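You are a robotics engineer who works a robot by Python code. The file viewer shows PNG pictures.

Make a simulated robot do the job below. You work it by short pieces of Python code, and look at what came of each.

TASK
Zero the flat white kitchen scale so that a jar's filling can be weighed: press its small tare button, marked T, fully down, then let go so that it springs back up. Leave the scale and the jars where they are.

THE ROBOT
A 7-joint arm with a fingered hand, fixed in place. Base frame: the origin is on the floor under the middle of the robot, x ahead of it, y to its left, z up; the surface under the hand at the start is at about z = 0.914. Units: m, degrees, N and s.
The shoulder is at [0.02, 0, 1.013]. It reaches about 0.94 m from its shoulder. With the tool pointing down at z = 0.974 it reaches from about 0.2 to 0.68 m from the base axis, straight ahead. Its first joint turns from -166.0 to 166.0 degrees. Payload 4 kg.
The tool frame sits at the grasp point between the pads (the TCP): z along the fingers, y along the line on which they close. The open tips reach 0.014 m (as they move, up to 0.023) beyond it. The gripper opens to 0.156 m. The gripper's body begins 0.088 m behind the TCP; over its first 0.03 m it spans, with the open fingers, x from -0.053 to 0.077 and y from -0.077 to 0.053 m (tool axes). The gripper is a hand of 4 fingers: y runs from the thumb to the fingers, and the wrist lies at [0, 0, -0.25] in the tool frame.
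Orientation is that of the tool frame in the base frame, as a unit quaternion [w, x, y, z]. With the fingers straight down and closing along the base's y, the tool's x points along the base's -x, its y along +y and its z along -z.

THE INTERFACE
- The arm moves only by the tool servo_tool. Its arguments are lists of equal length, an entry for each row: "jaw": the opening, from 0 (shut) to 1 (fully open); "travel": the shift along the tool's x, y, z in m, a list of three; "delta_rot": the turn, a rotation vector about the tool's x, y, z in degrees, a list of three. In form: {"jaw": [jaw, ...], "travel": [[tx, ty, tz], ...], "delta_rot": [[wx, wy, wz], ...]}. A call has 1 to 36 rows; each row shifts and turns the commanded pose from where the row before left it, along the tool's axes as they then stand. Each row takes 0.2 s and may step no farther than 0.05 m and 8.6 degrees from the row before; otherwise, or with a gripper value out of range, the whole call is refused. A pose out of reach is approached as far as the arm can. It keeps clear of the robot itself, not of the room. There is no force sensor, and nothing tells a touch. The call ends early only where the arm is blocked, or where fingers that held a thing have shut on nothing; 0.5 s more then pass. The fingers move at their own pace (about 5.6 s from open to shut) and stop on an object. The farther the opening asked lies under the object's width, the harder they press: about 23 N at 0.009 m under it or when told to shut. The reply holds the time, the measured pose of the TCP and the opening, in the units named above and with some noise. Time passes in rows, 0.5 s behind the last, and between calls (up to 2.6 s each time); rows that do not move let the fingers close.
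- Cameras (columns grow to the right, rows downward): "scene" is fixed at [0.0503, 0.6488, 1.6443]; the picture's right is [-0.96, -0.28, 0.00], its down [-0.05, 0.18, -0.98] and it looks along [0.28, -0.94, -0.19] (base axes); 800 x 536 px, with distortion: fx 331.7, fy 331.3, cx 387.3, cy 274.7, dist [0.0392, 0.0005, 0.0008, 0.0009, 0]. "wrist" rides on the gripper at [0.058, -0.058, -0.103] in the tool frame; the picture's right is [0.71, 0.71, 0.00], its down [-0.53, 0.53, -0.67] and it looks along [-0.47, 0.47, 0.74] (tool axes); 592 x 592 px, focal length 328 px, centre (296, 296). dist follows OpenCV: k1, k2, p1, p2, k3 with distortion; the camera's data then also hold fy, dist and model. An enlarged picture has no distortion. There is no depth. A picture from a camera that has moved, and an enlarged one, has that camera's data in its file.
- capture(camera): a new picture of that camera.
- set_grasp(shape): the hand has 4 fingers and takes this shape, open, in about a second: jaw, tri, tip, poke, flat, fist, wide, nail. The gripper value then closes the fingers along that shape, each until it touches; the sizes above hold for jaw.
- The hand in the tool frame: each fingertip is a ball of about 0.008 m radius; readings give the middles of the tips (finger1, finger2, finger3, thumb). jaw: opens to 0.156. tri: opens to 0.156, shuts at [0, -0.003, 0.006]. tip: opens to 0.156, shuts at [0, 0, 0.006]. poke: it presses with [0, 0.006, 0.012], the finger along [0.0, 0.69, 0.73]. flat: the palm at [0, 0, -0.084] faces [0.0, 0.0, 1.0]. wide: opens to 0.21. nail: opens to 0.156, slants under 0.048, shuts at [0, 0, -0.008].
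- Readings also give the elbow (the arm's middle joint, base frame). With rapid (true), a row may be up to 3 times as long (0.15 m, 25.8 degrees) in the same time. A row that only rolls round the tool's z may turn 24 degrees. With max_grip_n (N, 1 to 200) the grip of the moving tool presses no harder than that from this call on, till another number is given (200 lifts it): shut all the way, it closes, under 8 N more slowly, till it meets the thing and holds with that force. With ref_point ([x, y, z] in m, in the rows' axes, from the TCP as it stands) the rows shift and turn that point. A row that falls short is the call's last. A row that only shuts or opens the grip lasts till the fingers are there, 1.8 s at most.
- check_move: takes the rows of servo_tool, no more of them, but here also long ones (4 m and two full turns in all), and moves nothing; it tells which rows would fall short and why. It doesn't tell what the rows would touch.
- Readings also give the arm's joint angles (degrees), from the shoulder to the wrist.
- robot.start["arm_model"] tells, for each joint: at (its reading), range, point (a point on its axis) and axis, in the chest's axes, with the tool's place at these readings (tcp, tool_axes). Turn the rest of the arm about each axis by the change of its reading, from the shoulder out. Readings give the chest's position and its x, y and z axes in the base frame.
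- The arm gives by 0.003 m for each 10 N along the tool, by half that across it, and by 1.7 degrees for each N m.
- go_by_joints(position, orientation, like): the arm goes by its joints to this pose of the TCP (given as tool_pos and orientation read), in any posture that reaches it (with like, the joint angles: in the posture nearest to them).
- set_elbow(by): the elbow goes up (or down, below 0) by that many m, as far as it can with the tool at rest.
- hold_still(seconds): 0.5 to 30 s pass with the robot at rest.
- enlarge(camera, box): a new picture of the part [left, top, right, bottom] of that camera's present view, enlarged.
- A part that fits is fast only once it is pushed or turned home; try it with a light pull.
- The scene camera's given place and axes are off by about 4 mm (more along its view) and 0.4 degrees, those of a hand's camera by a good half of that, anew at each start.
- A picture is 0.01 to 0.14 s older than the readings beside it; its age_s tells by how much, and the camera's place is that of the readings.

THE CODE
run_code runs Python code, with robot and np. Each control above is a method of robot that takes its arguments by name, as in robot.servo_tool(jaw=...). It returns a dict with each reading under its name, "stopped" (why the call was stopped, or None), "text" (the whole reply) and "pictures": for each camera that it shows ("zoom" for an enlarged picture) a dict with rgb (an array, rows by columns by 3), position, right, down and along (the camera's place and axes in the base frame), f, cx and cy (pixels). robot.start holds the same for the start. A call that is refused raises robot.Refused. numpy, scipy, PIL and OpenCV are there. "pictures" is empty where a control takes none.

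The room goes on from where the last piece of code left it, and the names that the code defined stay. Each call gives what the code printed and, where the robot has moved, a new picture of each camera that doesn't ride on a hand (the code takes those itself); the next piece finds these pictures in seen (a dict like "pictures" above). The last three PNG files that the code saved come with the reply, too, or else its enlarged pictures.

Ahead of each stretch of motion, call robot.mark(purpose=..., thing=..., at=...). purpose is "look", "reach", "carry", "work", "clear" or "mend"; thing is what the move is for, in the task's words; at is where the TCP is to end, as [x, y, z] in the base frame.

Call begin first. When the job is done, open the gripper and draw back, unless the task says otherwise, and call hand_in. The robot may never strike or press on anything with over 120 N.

Request:
begin()

```text
The code runs in /workdir/runs/start0.
time: 0.0
tool_pos: [0.3852, -0.1955, 1.2124]
orientation: [0.001, 0.0, 1.0, 0.0]
width: 0.1559
shape: jaw
fingertips: [[0.0863, -0.0002, 0.006], [-0.0001, 0.0858, 0.0063], [-0.086, -0.0004, 0.0059], [0.0007, -0.0863, 0.0058]]
joint angles: [-91.4, -31.8, -80.2, 69.4, 145.8, -112.5, 88.3]
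elbow: [0.0624, -0.1652, 1.2943]
chest position: [-0.0001, -0.0002, 1.0131]
chest axes: [[1.0, 0.0002, 0.0], [-0.0002, 1.0, 0.0], [0.0, 0.0, 1.0]]
at 0 s; pictures: scene
```

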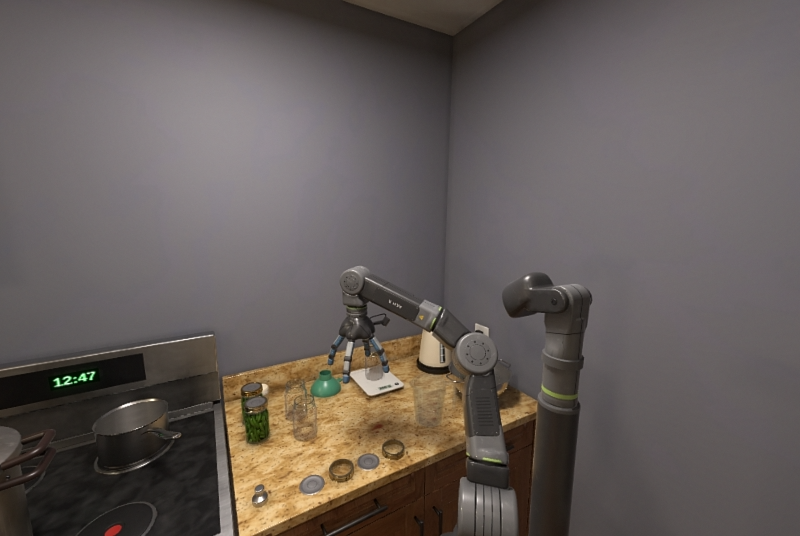

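```python
from PIL import Image
print(robot.start.keys())
print(robot.start["arm_model"])
z=robot.enlarge(camera="scene", box=[330,330,430,410])
zp=z["pictures"]["zoom"]
print({k:v for k,v in zp.items() if k!='rgb'}, zp['rgb'].shape)
Image.fromarray(zp['rgb']).save('z0.png')
w=robot.capture(camera="wrist")
wp=w["pictures"]["wrist"]
print({k:v for k,v in wp.items() if k!='rgb'})
Image.fromarray(wp['rgb']).save('w0.png')
```

```text
dict_keys(['stopped', 'text', 'time', 'tool_pos', 'orientation', 'width', 'shape', 'fingertips', 'joint angles', 'elbow', 'chest position', 'chest axes', 'pictures', 'arm_model'])
{'at': [-91.39, -31.76, -80.21, 69.39, 145.83, -112.46, 88.33], 'range': [[-164.0, 164.0], [-84.0, 118.0], [-147.0, 147.0], [2.0, 147.0], [-164.0, 164.0], [-115.0, 55.0], [-172.0, 172.0]], 'point': [[0.02, 0.0, -0.1647], [0.02, 0.0, 0.0], [0.0212, -0.0514, 0.0831], [0.0607, -0.1651, 0.2803], [0.1559, -0.1889, 0.3534], [0.3847, -0.1957, 0.4483], [0.3848, -0.1957, 0.3783]], 'axis': [[0.0, 0.0, -1.0], [-0.9997, -0.0242, 0.0], [0.0128, -0.5262, 0.8503], [-0.1904, 0.8335, 0.5187], [0.9233, -0.0275, 0.3831], [-0.0298, -0.9996, 0.0001], [0.0011, -0.0001, -1.0]], 'slides': [False, False, False, False, False, False, False], 'tcp': [0.385, -0.1957, 0.198], 'tool_axes': [[-1.0, 0.0007, -0.0011], [0.0007, 1.0, -0.0001], [0.0011, -0.0001, -1.0]]}
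{'position': array([0.0503, 0.6488, 1.6443]), 'right': array([-0.9595, -0.2818,  0.    ]), 'down': array([-0.0543,  0.1849, -0.9813]), 'along': array([ 0.2765, -0.9415, -0.1927]), 'f': 2250.4, 'cx': 449.3, 'cy': -374.7, 'age_s': 0.019} (538, 800, 3)
{'position': array([ 0.327 , -0.2539,  1.3141]), 'right': array([-0.7067,  0.7075, -0.0016]), 'down': array([0.5254, 0.5264, 0.6684]), 'along': array([ 0.4737,  0.4716, -0.7438]), 'f': 328.0, 'cx': 296.0, 'cy': 296.0, 'age_s': 0.045}
at 0 s; pictures: z0.png, w0.png
```

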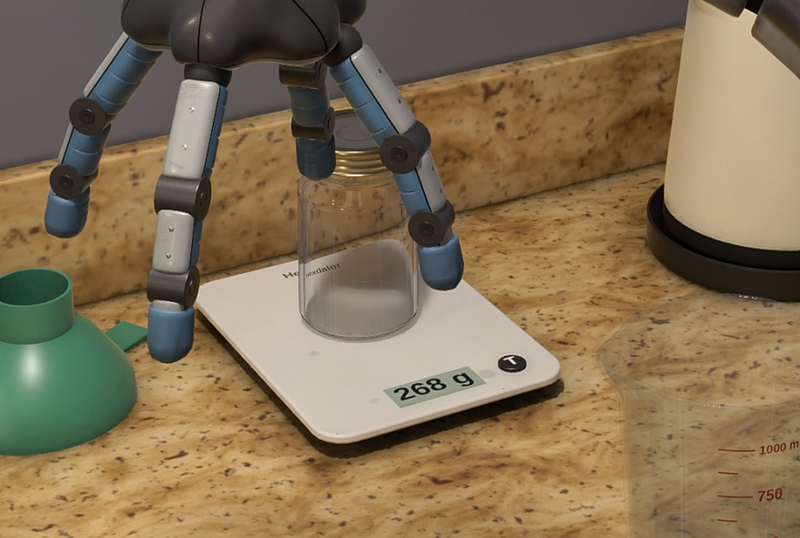

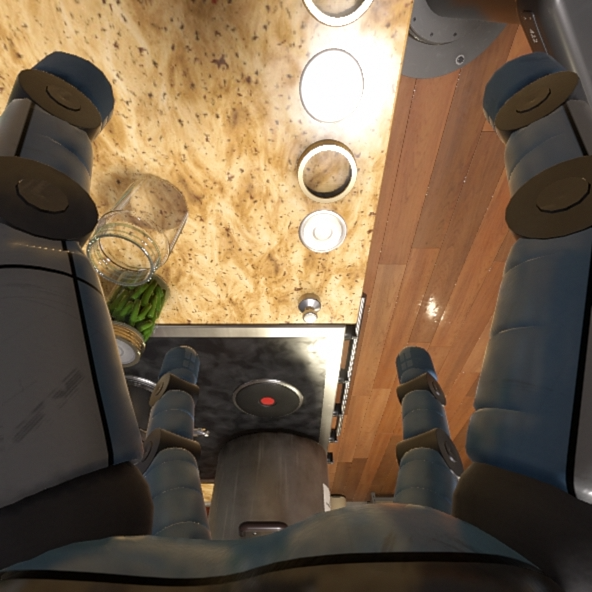

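```python
def ray(p,u,v):
    d=p['along']+(u-p['cx'])/p['f']*p['right']+(v-p['cy'])/p['f']*p['down']
    return np.array(p['position']),d/np.linalg.norm(d)
def hit(p,u,v,z):
    o,d=ray(p,u,v); return o+d*(z-o[2])/d[2]
def proj(p,X):
    d=np.array(X)-p['position']; zz=d@p['along']
    return np.array([p['cx']+p['f']*(d@p['right'])/zz,p['cy']+p['f']*(d@p['down'])/zz])
z1=robot.enlarge(camera="scene", box=[375,368,415,398])["pictures"]["zoom"]
Image.fromarray(z1['rgb']).save('z1.png')
z2=robot.enlarge(camera="scene", box=[300,300,550,480])["pictures"]["zoom"]
Image.fromarray(z2['rgb']).save('z2.png')
for q in (z1,z2): print({k:v for k,v in q.items() if k!='rgb'}, q['rgb'].shape)
for zz in (0.914,0.93,0.94): print(hit(zp,513,363,zz), hit(zp,330,440,zz),hit(zp,562,372,zz),hit(zp,195,290,zz),hit(zp,360,315,zz))
```

```text
{'position': array([0.0503, 0.6488, 1.6443]), 'right': array([-0.9595, -0.2818,  0.    ]), 'down': array([-0.0543,  0.1849, -0.9813]), 'along': array([ 0.2765, -0.9415, -0.1927]), 'f': 5299.2, 'cx': 277.7, 'cy': -1454.2, 'age_s': 0.019} (538, 800, 3)
{'position': array([0.0503, 0.6488, 1.6443]), 'right': array([-0.9595, -0.2818,  0.    ]), 'down': array([-0.0543,  0.1849, -0.9813]), 'along': array([ 0.2765, -0.9415, -0.1927]), 'f': 1006.6, 'cx': 287.8, 'cy': -75.9, 'age_s': 0.019} (538, 800, 3)
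[ 0.37903446 -0.61318545  0.914     ] [ 0.46040517 -0.49688314  0.914     ] [ 0.34680198 -0.61123358  0.914     ] [ 0.60858457 -0.64524635  0.914     ] [ 0.49123916 -0.64419701  0.914     ]
[ 0.37183228 -0.58553686  0.93      ] [ 0.45142025 -0.47178259  0.93      ] [ 0.34030598 -0.58362775  0.93      ] [ 0.59635323 -0.61689534  0.93      ] [ 0.48157871 -0.61586899  0.93      ]
[ 0.36733092 -0.56825649  0.94      ] [ 0.44580468 -0.45609475  0.94      ] [ 0.33624598 -0.56637411  0.94      ] [ 0.58870863 -0.59917596  0.94      ] [ 0.47554093 -0.59816398  0.94      ]
at 0 s; pictures: z1.png, z2.png
```

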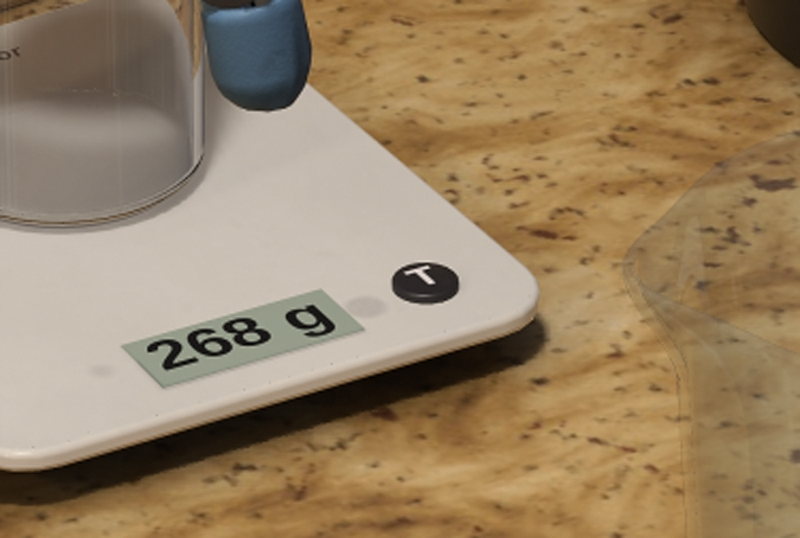

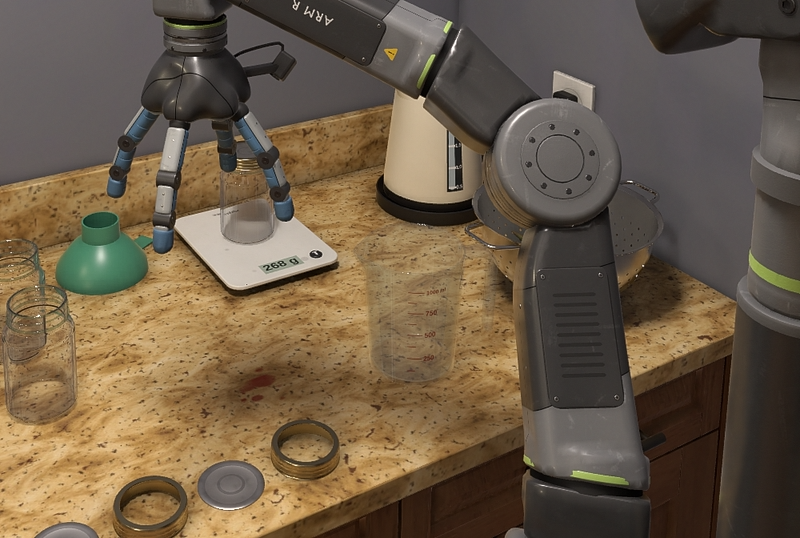

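```python
print('jug base',hit(z2,412,358,.914), hit(z2,372,358,.914),hit(z2,453,358,.914))
for zz in (1.04,1.06,1.08,1.1): print('jug top',zz,hit(z2,414,250,zz),hit(z2,353,243,zz),hit(z2,468,250,zz))
print('kettle',hit(z2,435,197,.924),hit(z2,377,195,.924),hit(z2,435,226,.914))
for zz in (1.04,1.06,1.08): print('jar top',zz,hit(zp,355,130,zz))
print('colander',hit(z2,570,215,1.02),hit(z2,470,232,1.02))
print('wall', hit(z2,100,215,.914),hit(z2,380,160,.914), hit(z2,670,262,.914),hit(z2,735,300,.914))
z3=robot.enlarge(camera="scene", box=[390,300,500,390])["pictures"]["zoom"]
Image.fromarray(z3['rgb']).save('z3.png')
```

```text
jug base [ 0.21007927 -0.41465568  0.914     ] [ 0.25530486 -0.40137317  0.914     ] [ 0.16372305 -0.42827026  0.914     ]
jug top 1.04 [ 0.21442513 -0.43684481  1.04      ] [ 0.28687701 -0.43260687  1.04      ] [ 0.15348319 -0.45474313  1.04      ]
jug top 1.06 [ 0.20899322 -0.40091416  1.06      ] [ 0.27904722 -0.39681648  1.06      ] [ 0.15006823 -0.41822011  1.06      ]
jug top 1.08 [ 0.20356131 -0.3649835   1.08      ] [ 0.27121743 -0.36102608  1.08      ] [ 0.14665326 -0.38169709  1.08      ]
jug top 1.1 [ 0.1981294  -0.32905284  1.1       ] [ 0.26338765 -0.32523568  1.1       ] [ 0.1432383  -0.34517407  1.1       ]
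kettle [ 0.2410225  -0.81550767  0.924     ] [ 0.32918567 -0.79673311  0.924     ] [ 0.23009929 -0.74166542  0.914     ]
jar top 1.04 [ 0.49612545 -0.65154658  1.04      ]
jar top 1.06 [ 0.48137034 -0.60851012  1.06      ]
jar top 1.08 [ 0.46661524 -0.56547366  1.08      ]
colander [ 0.03956772 -0.618794    1.02      ] [ 0.15950854 -0.53675387  1.02      ]
wall [ 0.72468283 -0.63226919  0.914     ] [ 0.35420447 -0.94767239  0.914     ] [-0.09802968 -0.73097343  0.914     ] [-0.171803   -0.65421083  0.914     ]
at 0 s; pictures: z3.png
```

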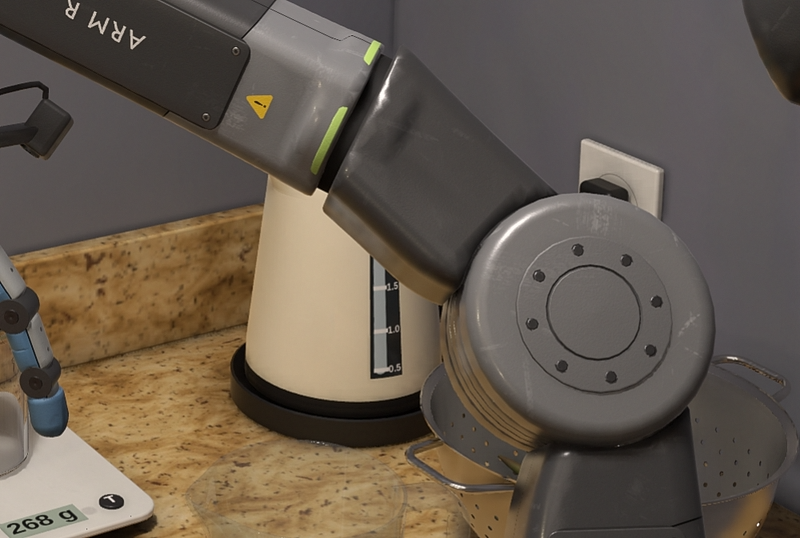

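```python
robot.mark(purpose="reach", thing="tare button of the kitchen scale", at=[0.371,-0.582,0.95])
r=robot.set_grasp(shape="poke")
print(r['text'])
w=robot.capture(camera="wrist")["pictures"]["wrist"]
Image.fromarray(w['rgb']).save('w1.png')
z4=robot.enlarge(camera="scene", box=[310,300,420,400])["pictures"]["zoom"]
Image.fromarray(z4['rgb']).save('z4.png')
```

```text
time: 1.6
tool_pos: [0.3852, -0.1956, 1.2124]
orientation: [0.001, 0.0, 1.0, 0.0]
width: 0.0001
shape: poke
fingertips: [[0.0213, 0.0009, -0.0297], [-0.0001, 0.0219, -0.0288], [-0.022, -0.0002, -0.031], [-0.0008, 0.0012, 0.0051]]
joint angles: [-91.4, -31.8, -80.2, 69.4, 145.8, -112.5, 88.3]
elbow: [0.0604, -0.1661, 1.2924]
chest position: [-0.0001, -0.0002, 1.0131]
chest axes: [[1.0, 0.0, 0.0], [0.0, 1.0, 0.0], [0.0, 0.0, 1.0]]
at 2 s; pictures: scene, w1.png, z4.png
```

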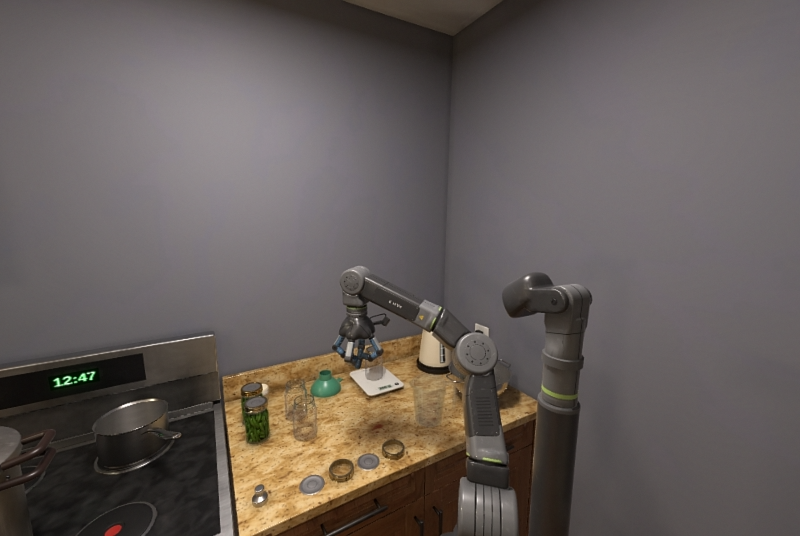

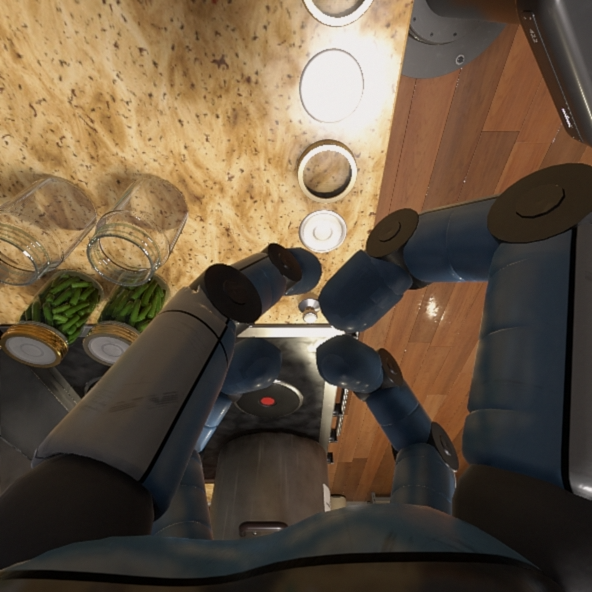

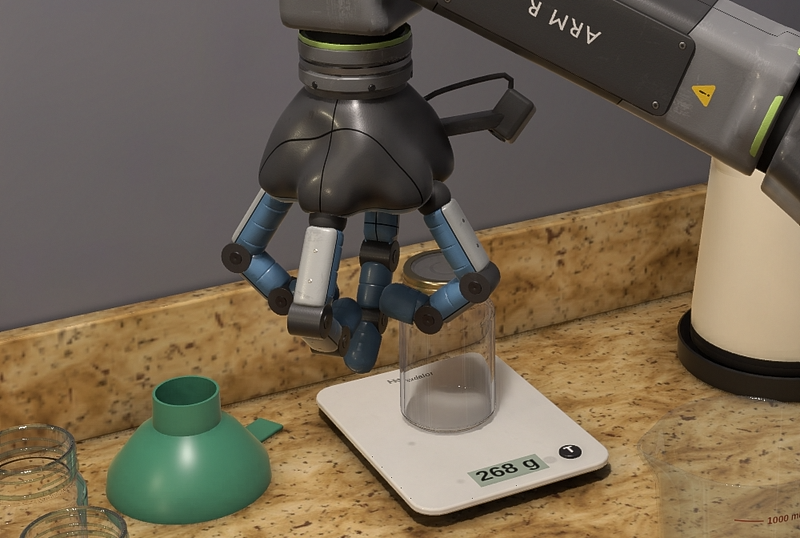

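```python
from scipy.spatial.transform import Rotation as Rot, Slerp
def q2R(q): return Rot.from_quat([q[1],q[2],q[3],q[0]])
def rows(p0,R0,poses,jaw=1.0):
    T=[];W=[];p=np.array(p0);R=R0
    for pn,Rn in poses:
        T.append(R.inv().apply(pn-p).tolist()); W.append(np.degrees((R.inv()*Rn).as_rotvec()).tolist()); p=pn;R=Rn
    return dict(jaw=[jaw]*len(T),travel=T,delta_rot=W)
def line(p0,R0,p1,R1,n):
    s=0.5-0.5*np.cos(np.pi*np.arange(1,n+1)/n)
    sl=Slerp([0,1],Rot.concatenate([R0,R1]))
    return [(np.array(p0)+(np.array(p1)-p0)*a, sl(min(a,1))) for a in s]
p0=np.array(r['tool_pos']);R0=q2R(r['orientation'])
def ori(yaw,lean,az):
    a=np.radians(az); ax=np.array([-np.sin(a),np.cos(a),0])
    return Rot.from_rotvec(np.radians(lean)*ax)*Rot.from_euler('z',yaw,degrees=True)*q2R([0,0,1,0])
R1=ori(60,16,130)
print(R1.as_matrix().round(3))
p1=np.array([0.370,-0.578,1.02])
P=line(p0,R0,p1,R1,16)
c=robot.check_move(**rows(p0,R0,P+[(np.array([0.372,-0.59,0.97]),R1),(np.array([0.374,-0.595,0.93]),R1)]))
print(c)
```

```text
[[-0.509 -0.843  0.177]
 [-0.856  0.472 -0.211]
 [ 0.094 -0.259 -0.961]]
{'stopped': None, 'text': 'every row is in reach\nfingertips at the last pose, as now bent (base frame): [[0.357, -0.607, 0.96], [0.35, -0.579, 0.951], [0.379, -0.57, 0.956], [0.373, -0.596, 0.924]]', 'every row is in reach': '', 'fingertips at the last pose, as now bent (base frame)': [[0.357, -0.607, 0.96], [0.35, -0.579, 0.951], [0.379, -0.57, 0.956], [0.373, -0.596, 0.924]], 'pictures': {}}
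at 2 s; pictures: scene
```

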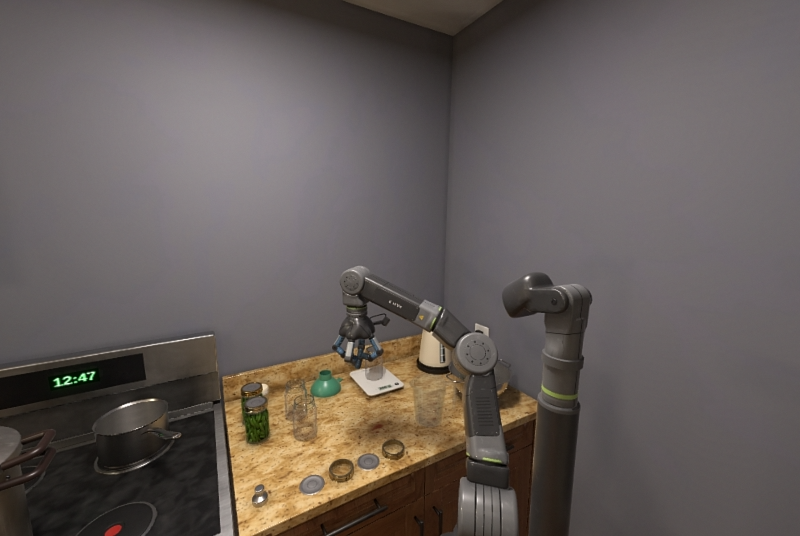

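```python
robot.mark(purpose="reach", thing="tare button of the kitchen scale", at=p1.tolist())
r=robot.servo_tool(**rows(p0,R0,P))
print(r['text'])
w2=robot.capture(camera="wrist")["pictures"]["wrist"]
Image.fromarray(w2['rgb']).save('w2.png')
wz=robot.enlarge(camera="wrist", box=[240,160,390,310])["pictures"]["zoom"]
Image.fromarray(wz['rgb']).save('wz.png')
z5=robot.enlarge(camera="scene", box=[340,310,470,420])["pictures"]["zoom"]
Image.fromarray(z5['rgb']).save('z5.png')
for q in (w2,wz,z5): print({k:v for k,v in q.items() if k!='rgb'}, q['rgb'].shape)
```

```text
time: 5.4
tool_pos: [0.3676, -0.5777, 1.0183]
orientation: [0.025, -0.495, 0.858, -0.136]
width: 0.0001
shape: poke
fingertips: [[0.0229, 0.0, -0.0322], [-0.001, 0.0235, -0.0323], [-0.0235, -0.0001, -0.0317], [-0.0005, 0.0, 0.0059]]
joint angles: [-90.9, -65.1, -90.1, 50.8, 106.0, -90.0, -6.0]
elbow: [0.0626, -0.2941, 1.1514]
joints allow a turn about the tool's z of: [180.0, -160.0]
chest position: [-0.0001, -0.0002, 1.0131]
chest axes: [[1.0, 0.0, 0.0], [0.0, 1.0, 0.0], [0.0, 0.0, 1.0]]
{'position': array([ 0.3699, -0.6333,  1.1372]), 'right': array([-0.9558, -0.2699, -0.1166]), 'down': array([-0.2928,  0.8393,  0.4582]), 'along': array([-0.0258,  0.472 , -0.8812]), 'f': 328.0, 'cx': 296.0, 'cy': 296.0, 'age_s': 0.027} (592, 592, 3)
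{'position': array([ 0.3699, -0.6333,  1.1372]), 'right': array([-0.9558, -0.2699, -0.1166]), 'down': array([-0.2928,  0.8393,  0.4582]), 'along': array([-0.0258,  0.472 , -0.8812]), 'f': 1294.5, 'cx': 221.0, 'cy': 536.7, 'age_s': 0.027} (592, 592, 3)
{'position': array([0.0503, 0.6488, 1.6443]), 'right': array([-0.9595, -0.2818,  0.    ]), 'down': array([-0.0543,  0.1849, -0.9813]), 'along': array([ 0.2765, -0.9415, -0.1927]), 'f': 1635.4, 'cx': 313.4, 'cy': -173.5, 'age_s': 0.035} (538, 800, 3)
at 5 s; pictures: scene, w2.png, wz.png, z5.png
```

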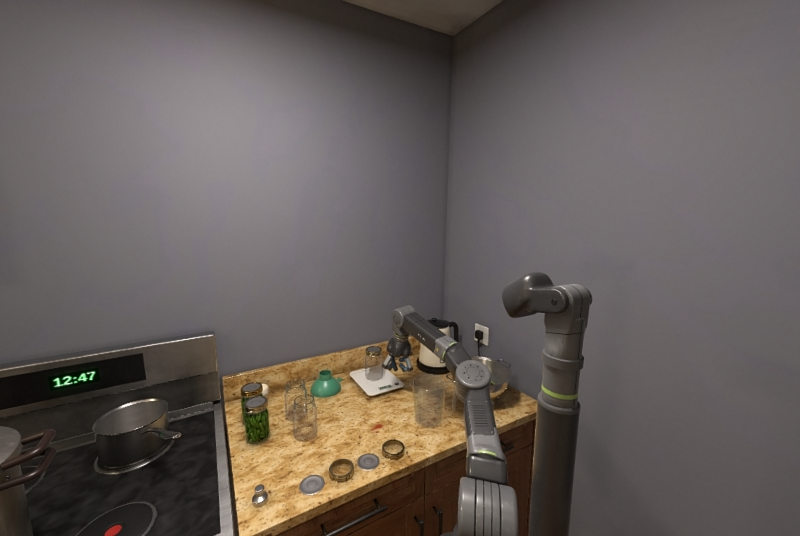

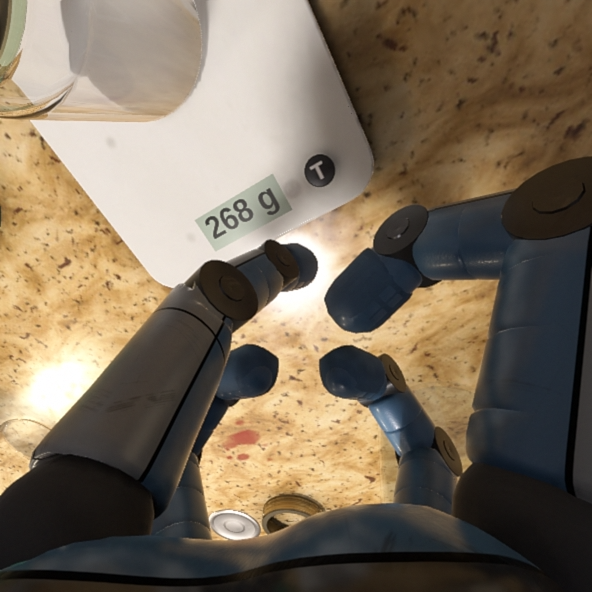

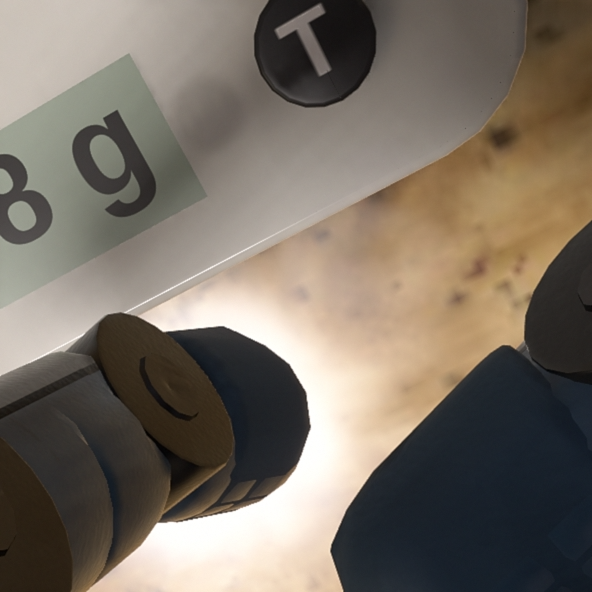

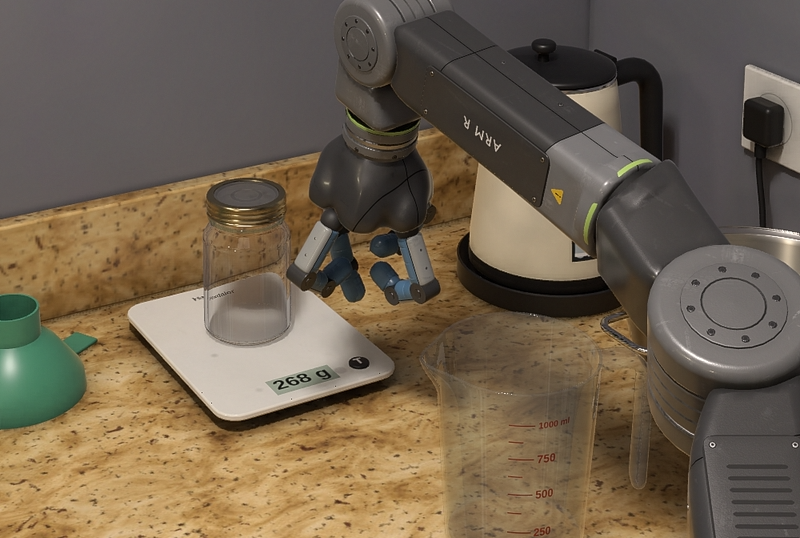

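```python
e=robot.enlarge(camera="wrist", box=[180,130,380,330]); wz2=e["pictures"]["zoom"]; print(e['text'])
Image.fromarray(wz2['rgb']).resize((1184,1184),Image.LANCZOS).save('wz2.png')
z6=robot.enlarge(camera="scene", box=[372,355,422,395])["pictures"]["zoom"]
Image.fromarray(z6['rgb']).resize((1600,1076),Image.LANCZOS).save('z6.png')
def tri(rs):
    A=np.zeros((3,3));b=np.zeros(3)
    for o,d in rs:
        M=np.eye(3)-np.outer(d,d);A+=M;b+=M@o
    X=np.linalg.solve(A,b)
    return X,[np.linalg.norm(np.cross(X-o,d)) for o,d in rs]
print(tri([ray(wz,315,45),ray(z1,425.5,279)]))
print(tri([ray(wz,130,54),ray(z1,321,290)]))
print(tri([ray(wz,207,195),ray(z1,365,329)]))
pc=np.array(r['tool_pos']);Rc=q2R(r['orientation'])
tip=pc+Rc.apply([0,0,0.006]);print(tip,2*proj(z6,tip),2*proj(wz2,tip), z6['f'],wz2['f'])
for q in (wz2,z6): print({k:v for k,v in q.items() if k!='rgb'}, q['rgb'].shape)
```

```text
2.96 times; it has an f, cx and cy of its own
(array([ 0.37533816, -0.60546184,  0.91970822]), [np.float64(0.0022240961201472186), np.float64(0.0022240961201472472)])
(array([ 0.40266409, -0.59560248,  0.9174271 ]), [np.float64(0.001069348701714703), np.float64(0.0010693487017148203)])
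(array([ 0.38498495, -0.57763398,  0.91877931]), [np.float64(0.001625344555625705), np.float64(0.0016253445556256077)])
[ 0.36866491 -0.57895137  1.01252938] [805.87749289 301.97116192] [701.81929898 823.09943363] 4505.4 970.9
{'position': array([ 0.3699, -0.6333,  1.1372]), 'right': array([-0.9558, -0.2699, -0.1166]), 'down': array([-0.2928,  0.8393,  0.4582]), 'along': array([-0.0258,  0.472 , -0.8812]), 'f': 970.9, 'cx': 343.4, 'cy': 491.4, 'age_s': 0.027} (592, 592, 3)
{'position': array([0.0503, 0.6488, 1.6443]), 'right': array([-0.9595, -0.2818,  0.    ]), 'down': array([-0.0543,  0.1849, -0.9813]), 'along': array([ 0.2765, -0.9415, -0.1927]), 'f': 4505.4, 'cx': 269.3, 'cy': -1088.3, 'age_s': 0.035} (538, 800, 3)
at 5 s; pictures: wz2.png, z6.png
```

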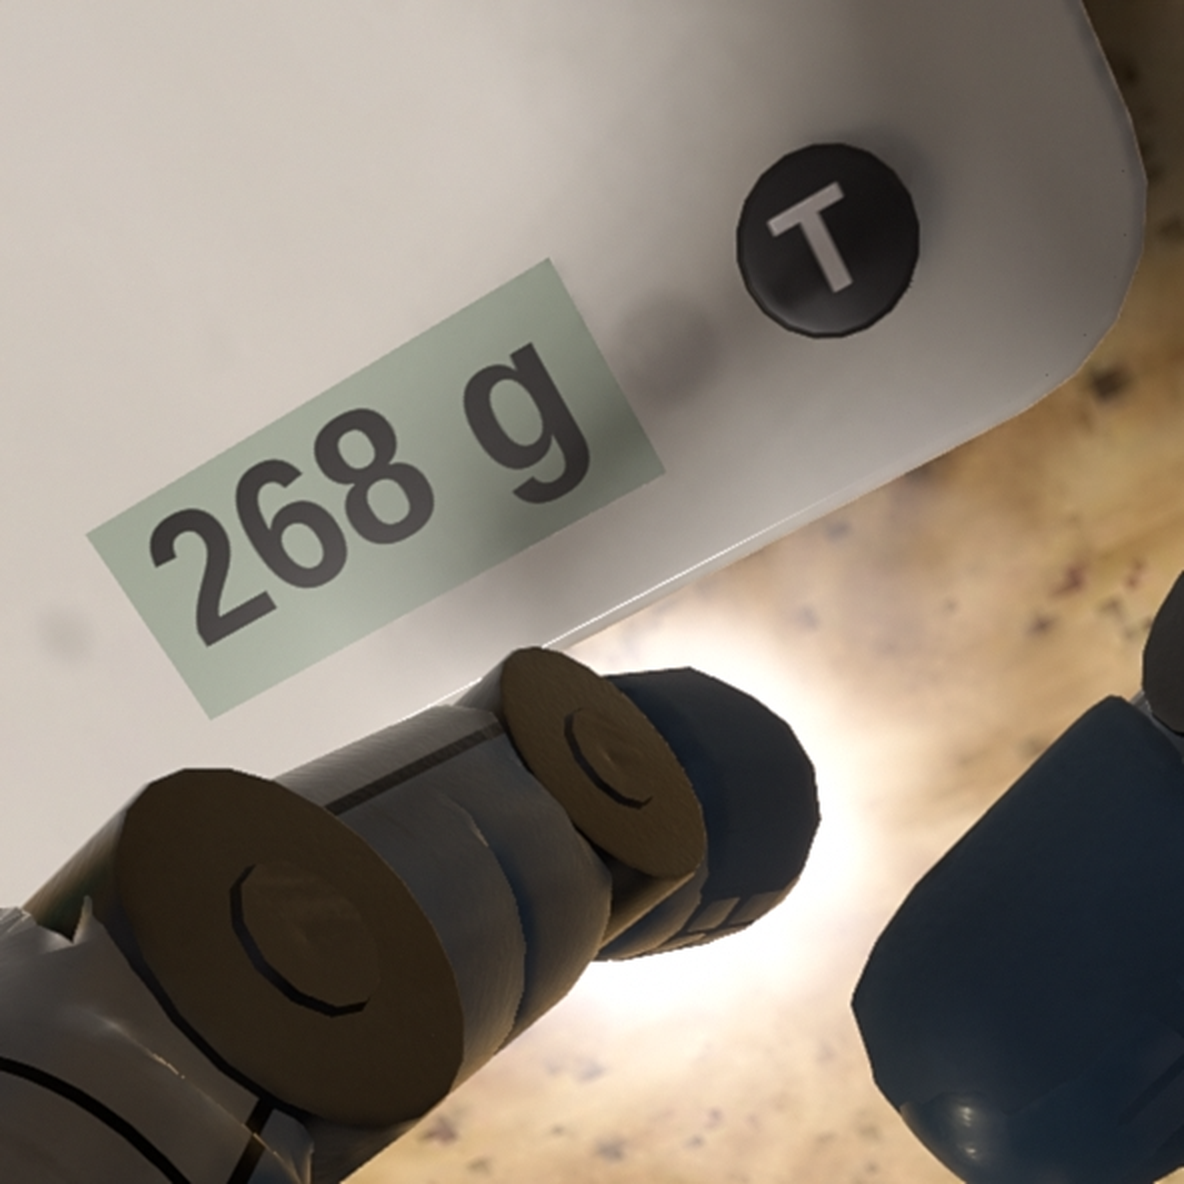

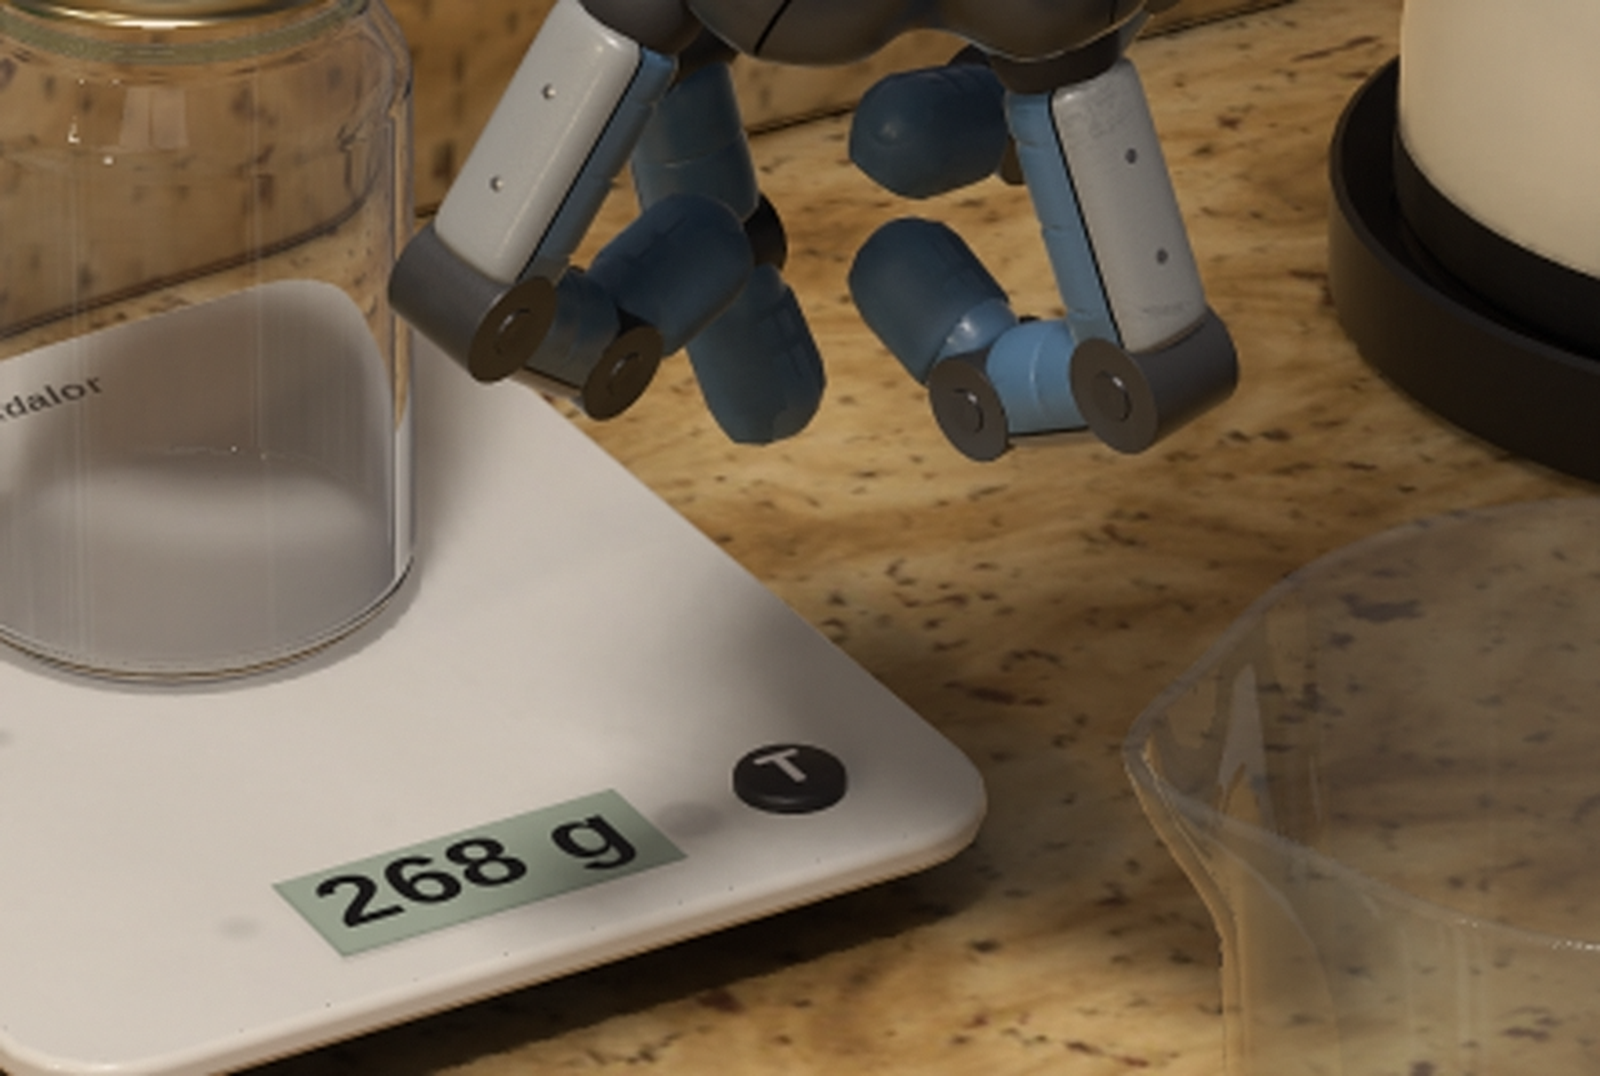

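```python
from PIL import ImageDraw
ft=np.array([[0.0232,0,-0.032],[0,0.0232,-0.032],[-0.0232,0,-0.032],[0,0,0.006]])
for f in ft: print(2*proj(z6,pc+Rc.apply(f)), proj(w2,pc+Rc.apply(f)))
def shift(p,du,dv):
    q=dict(p);q['cx']=p['cx']+du*p['f'];q['cy']=p['cy']+dv*p['f'];return q
so=(-38/9011,80/9011)
z6c=shift(z6,*so)
for wo in ((0,0),(0,-15/1942)):
  wc=shift(wz2,*wo)
  for a,b in (((828,241),(790,772)),((549,258),(613,789)),((666,470),(688,855)),((211,720),(343,957)),((86,535),(272,884))):
    print(tri([ray(wc,a[0]/2,a[1]/2),ray(z6c,b[0]/2,b[1]/2)]))
def overlay(p,pts,name,k=2,rad=0.008):
    im=Image.fromarray(p['rgb']);im=im.resize((im.width*k,im.height*k),Image.LANCZOS);d=ImageDraw.Draw(im)
    for X in pts:
        u=k*proj(p,X);rr=k*p['f']*rad/((X-p['position'])@p['along'])
        d.ellipse([u[0]-rr,u[1]-rr,u[0]+rr,u[1]+rr],outline='red');d.ellipse([u[0]-2,u[1]-2,u[0]+2,u[1]+2],fill='red')
    im.save(name)
overlay(z6c,pc+Rc.apply(ft),'o1.png');overlay(w2,pc+Rc.apply(ft),'o2.png')
```

```text
[945.89964178  45.84784054] [355.56327648 302.77523269]
[946.3928757  190.22582684] [344.58018318 369.29553383]
[726.49917559 165.0249393 ] [253.53944579 369.4279459 ]
[805.87749289 301.97116192] [298.53699149 269.02410868]
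(array([ 0.37266944, -0.60804665,  0.9323203 ]), [np.float64(0.00042675038143631227), np.float64(0.00042675038143622174)])
(array([ 0.39904717, -0.59826829,  0.93065285]), [np.float64(0.0007957179868293056), np.float64(0.0007957179868293074)])
(array([ 0.3820641 , -0.58129011,  0.93112729]), [np.float64(0.0005621182948525406), np.float64(0.000562118294852482)])
(array([ 0.42464207, -0.53798619,  0.9312666 ]), [np.float64(0.0010714280141693655), np.float64(0.0010714280141694216)])
(array([ 0.44158859, -0.55524074,  0.93139993]), [np.float64(0.0012806774298390687), np.float64(0.0012806774298389958)])
(array([ 0.37228919, -0.60679084,  0.9330362 ]), [np.float64(0.00036991930564042873), np.float64(0.00036991930564039214)])
(array([ 0.39864146, -0.59698292,  0.93138478]), [np.float64(0.0007494165342604031), np.float64(0.0007494165342603645)])
(array([ 0.3816491 , -0.57995544,  0.93190104]), [np.float64(0.0005079056422566144), np.float64(0.0005079056422566158)])
(array([ 0.42415455, -0.53654799,  0.93212196]), [np.float64(0.0010354401501266087), np.float64(0.0010354401501267406)])
(array([ 0.44111253, -0.55385332,  0.93221282]), [np.float64(0.0012527185950054862), np.float64(0.001252718595005508)])
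at 5 s; pictures: o1.png, o2.png
```

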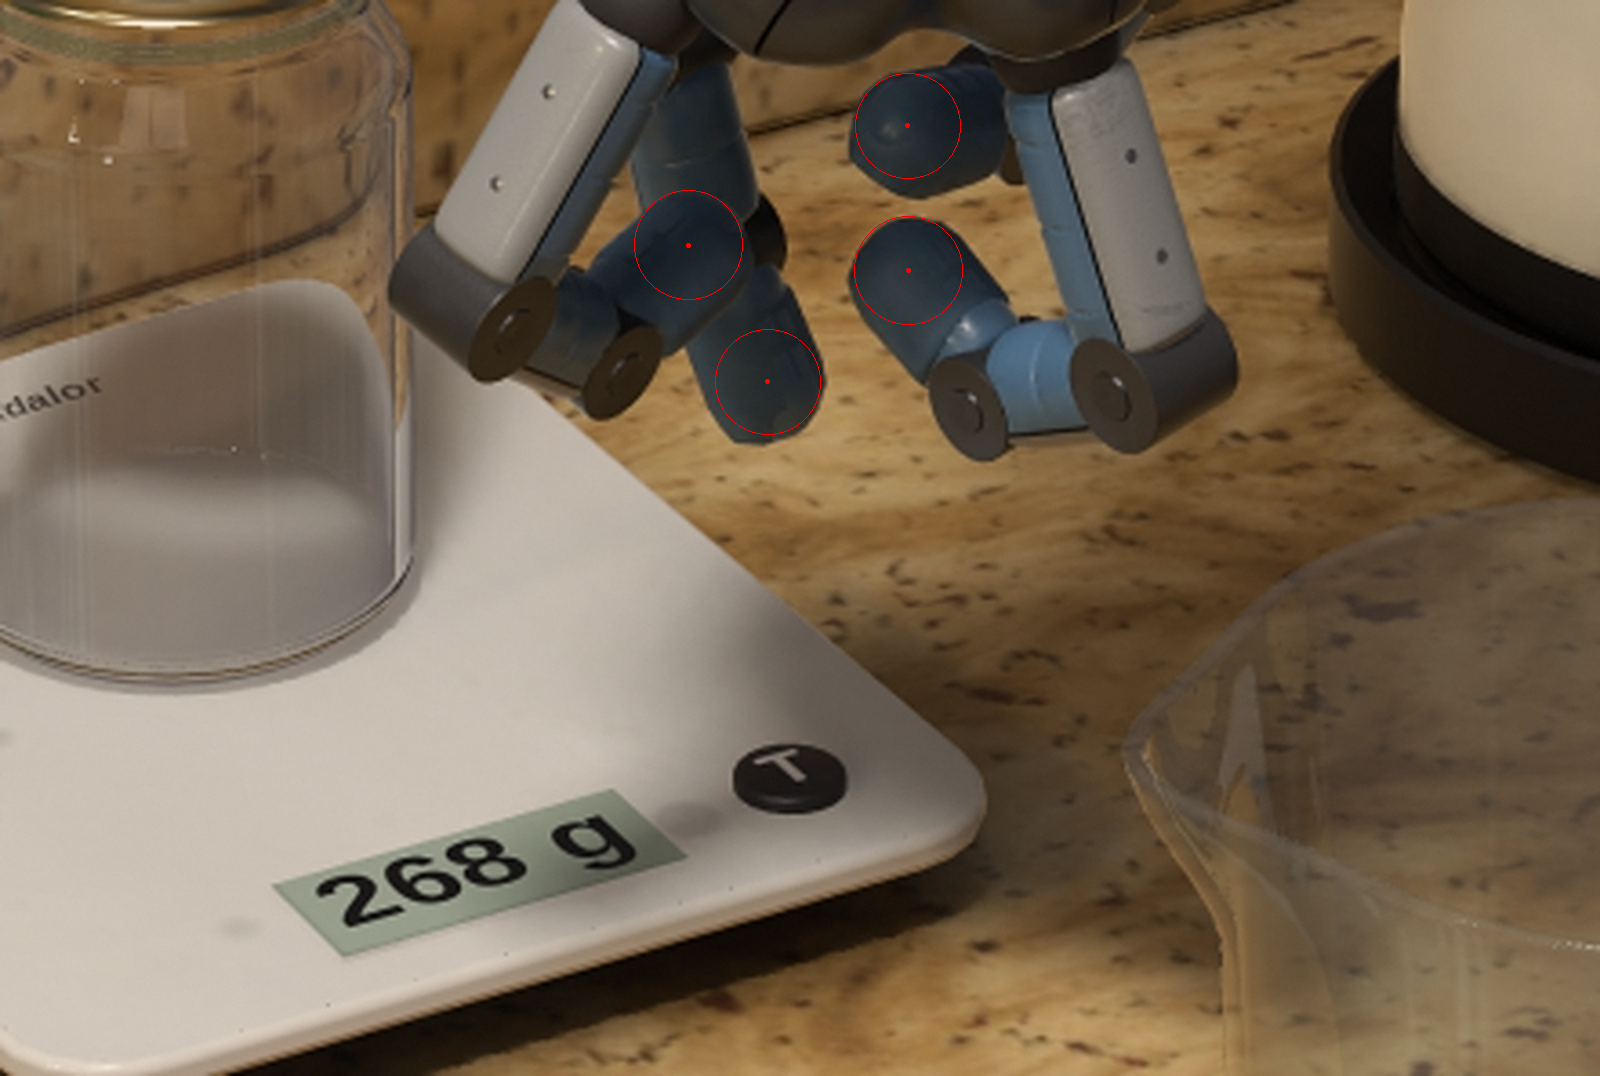

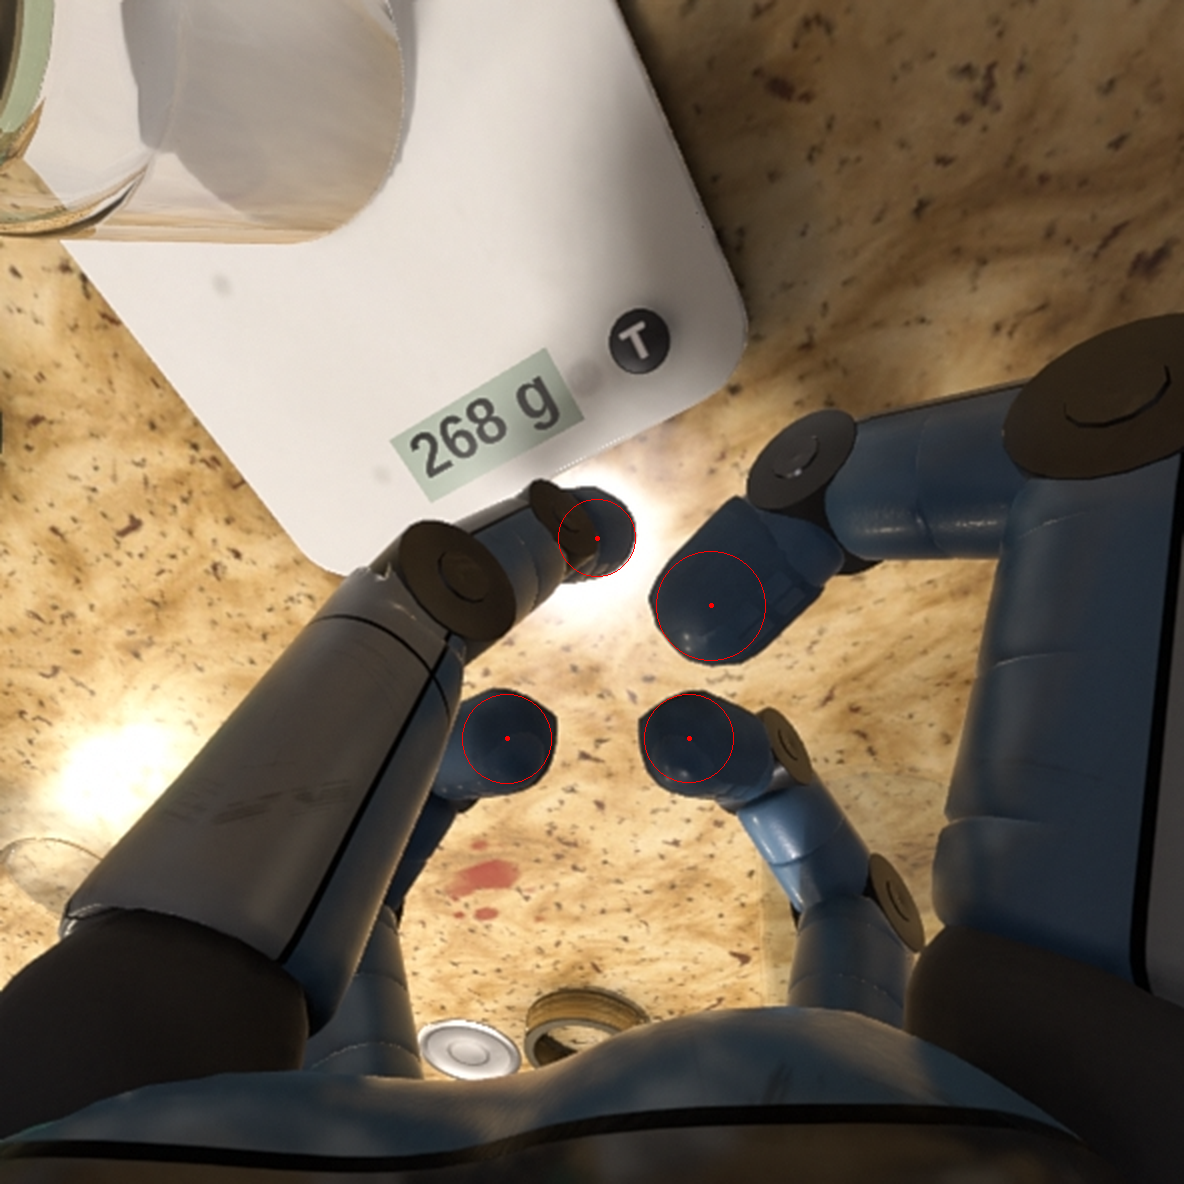

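```python
B=np.array([0.3725,-0.6075,0.934])
p2=B+[0,0,0.008+0.009]-Rc.apply([0,0,0.006])
P=line(pc,Rc,p2,Rc,6)
c=robot.check_move(**rows(pc,Rc,P+[(p2-[0,0,0.02],Rc)]));print(c['text'])
if c['text'].startswith('every row'):
    robot.mark(purpose="reach", thing="tare button of the kitchen scale", at=p2.tolist())
    r=robot.servo_tool(**rows(pc,Rc,P));print(p2,r['text'])
    pc=np.array(r['tool_pos']);Rc=q2R(r['orientation'])
    wz3=robot.enlarge(camera="wrist", box=[220,190,380,350])["pictures"]["zoom"]
    z7=shift(robot.enlarge(camera="scene", box=[372,360,422,400])["pictures"]["zoom"],*so)
    pts=[pc+Rc.apply(ft[3]),B]
    overlay(wz3,pts,'o2.png');overlay(z7,pts,'o1.png')
    z8=robot.enlarge(camera="scene", box=[340,300,520,440])["pictures"]["zoom"]
    Image.fromarray(z8['rgb']).save('z8.png')
```

```text
every row is in reach
fingertips at the last pose, as now bent (base frame): [[0.356, -0.62, 0.97], [0.348, -0.589, 0.962], [0.379, -0.58, 0.966], [0.374, -0.608, 0.932]]
[ 0.37143509 -0.60624863  0.95677062] time: 7.1
tool_pos: [0.3718, -0.6092, 0.9572]
orientation: [0.025, -0.495, 0.858, -0.136]
width: 0.0001
shape: poke
fingertips: [[0.0229, 0.0, -0.0322], [-0.001, 0.0235, -0.0323], [-0.0235, -0.0001, -0.0317], [-0.0005, 0.0, 0.0059]]
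joint angles: [-93.1, -70.0, -94.4, 47.0, 104.6, -84.8, -9.0]
elbow: [0.0732, -0.3064, 1.1224]
joints allow a turn about the tool's z of: [180.0, -160.0]
chest position: [-0.0001, -0.0002, 1.0131]
chest axes: [[1.0, 0.0, 0.0], [0.0, 1.0, 0.0], [0.0, 0.0, 1.0]]
at 7 s; pictures: scene, o2.png, o1.png, z8.png
```

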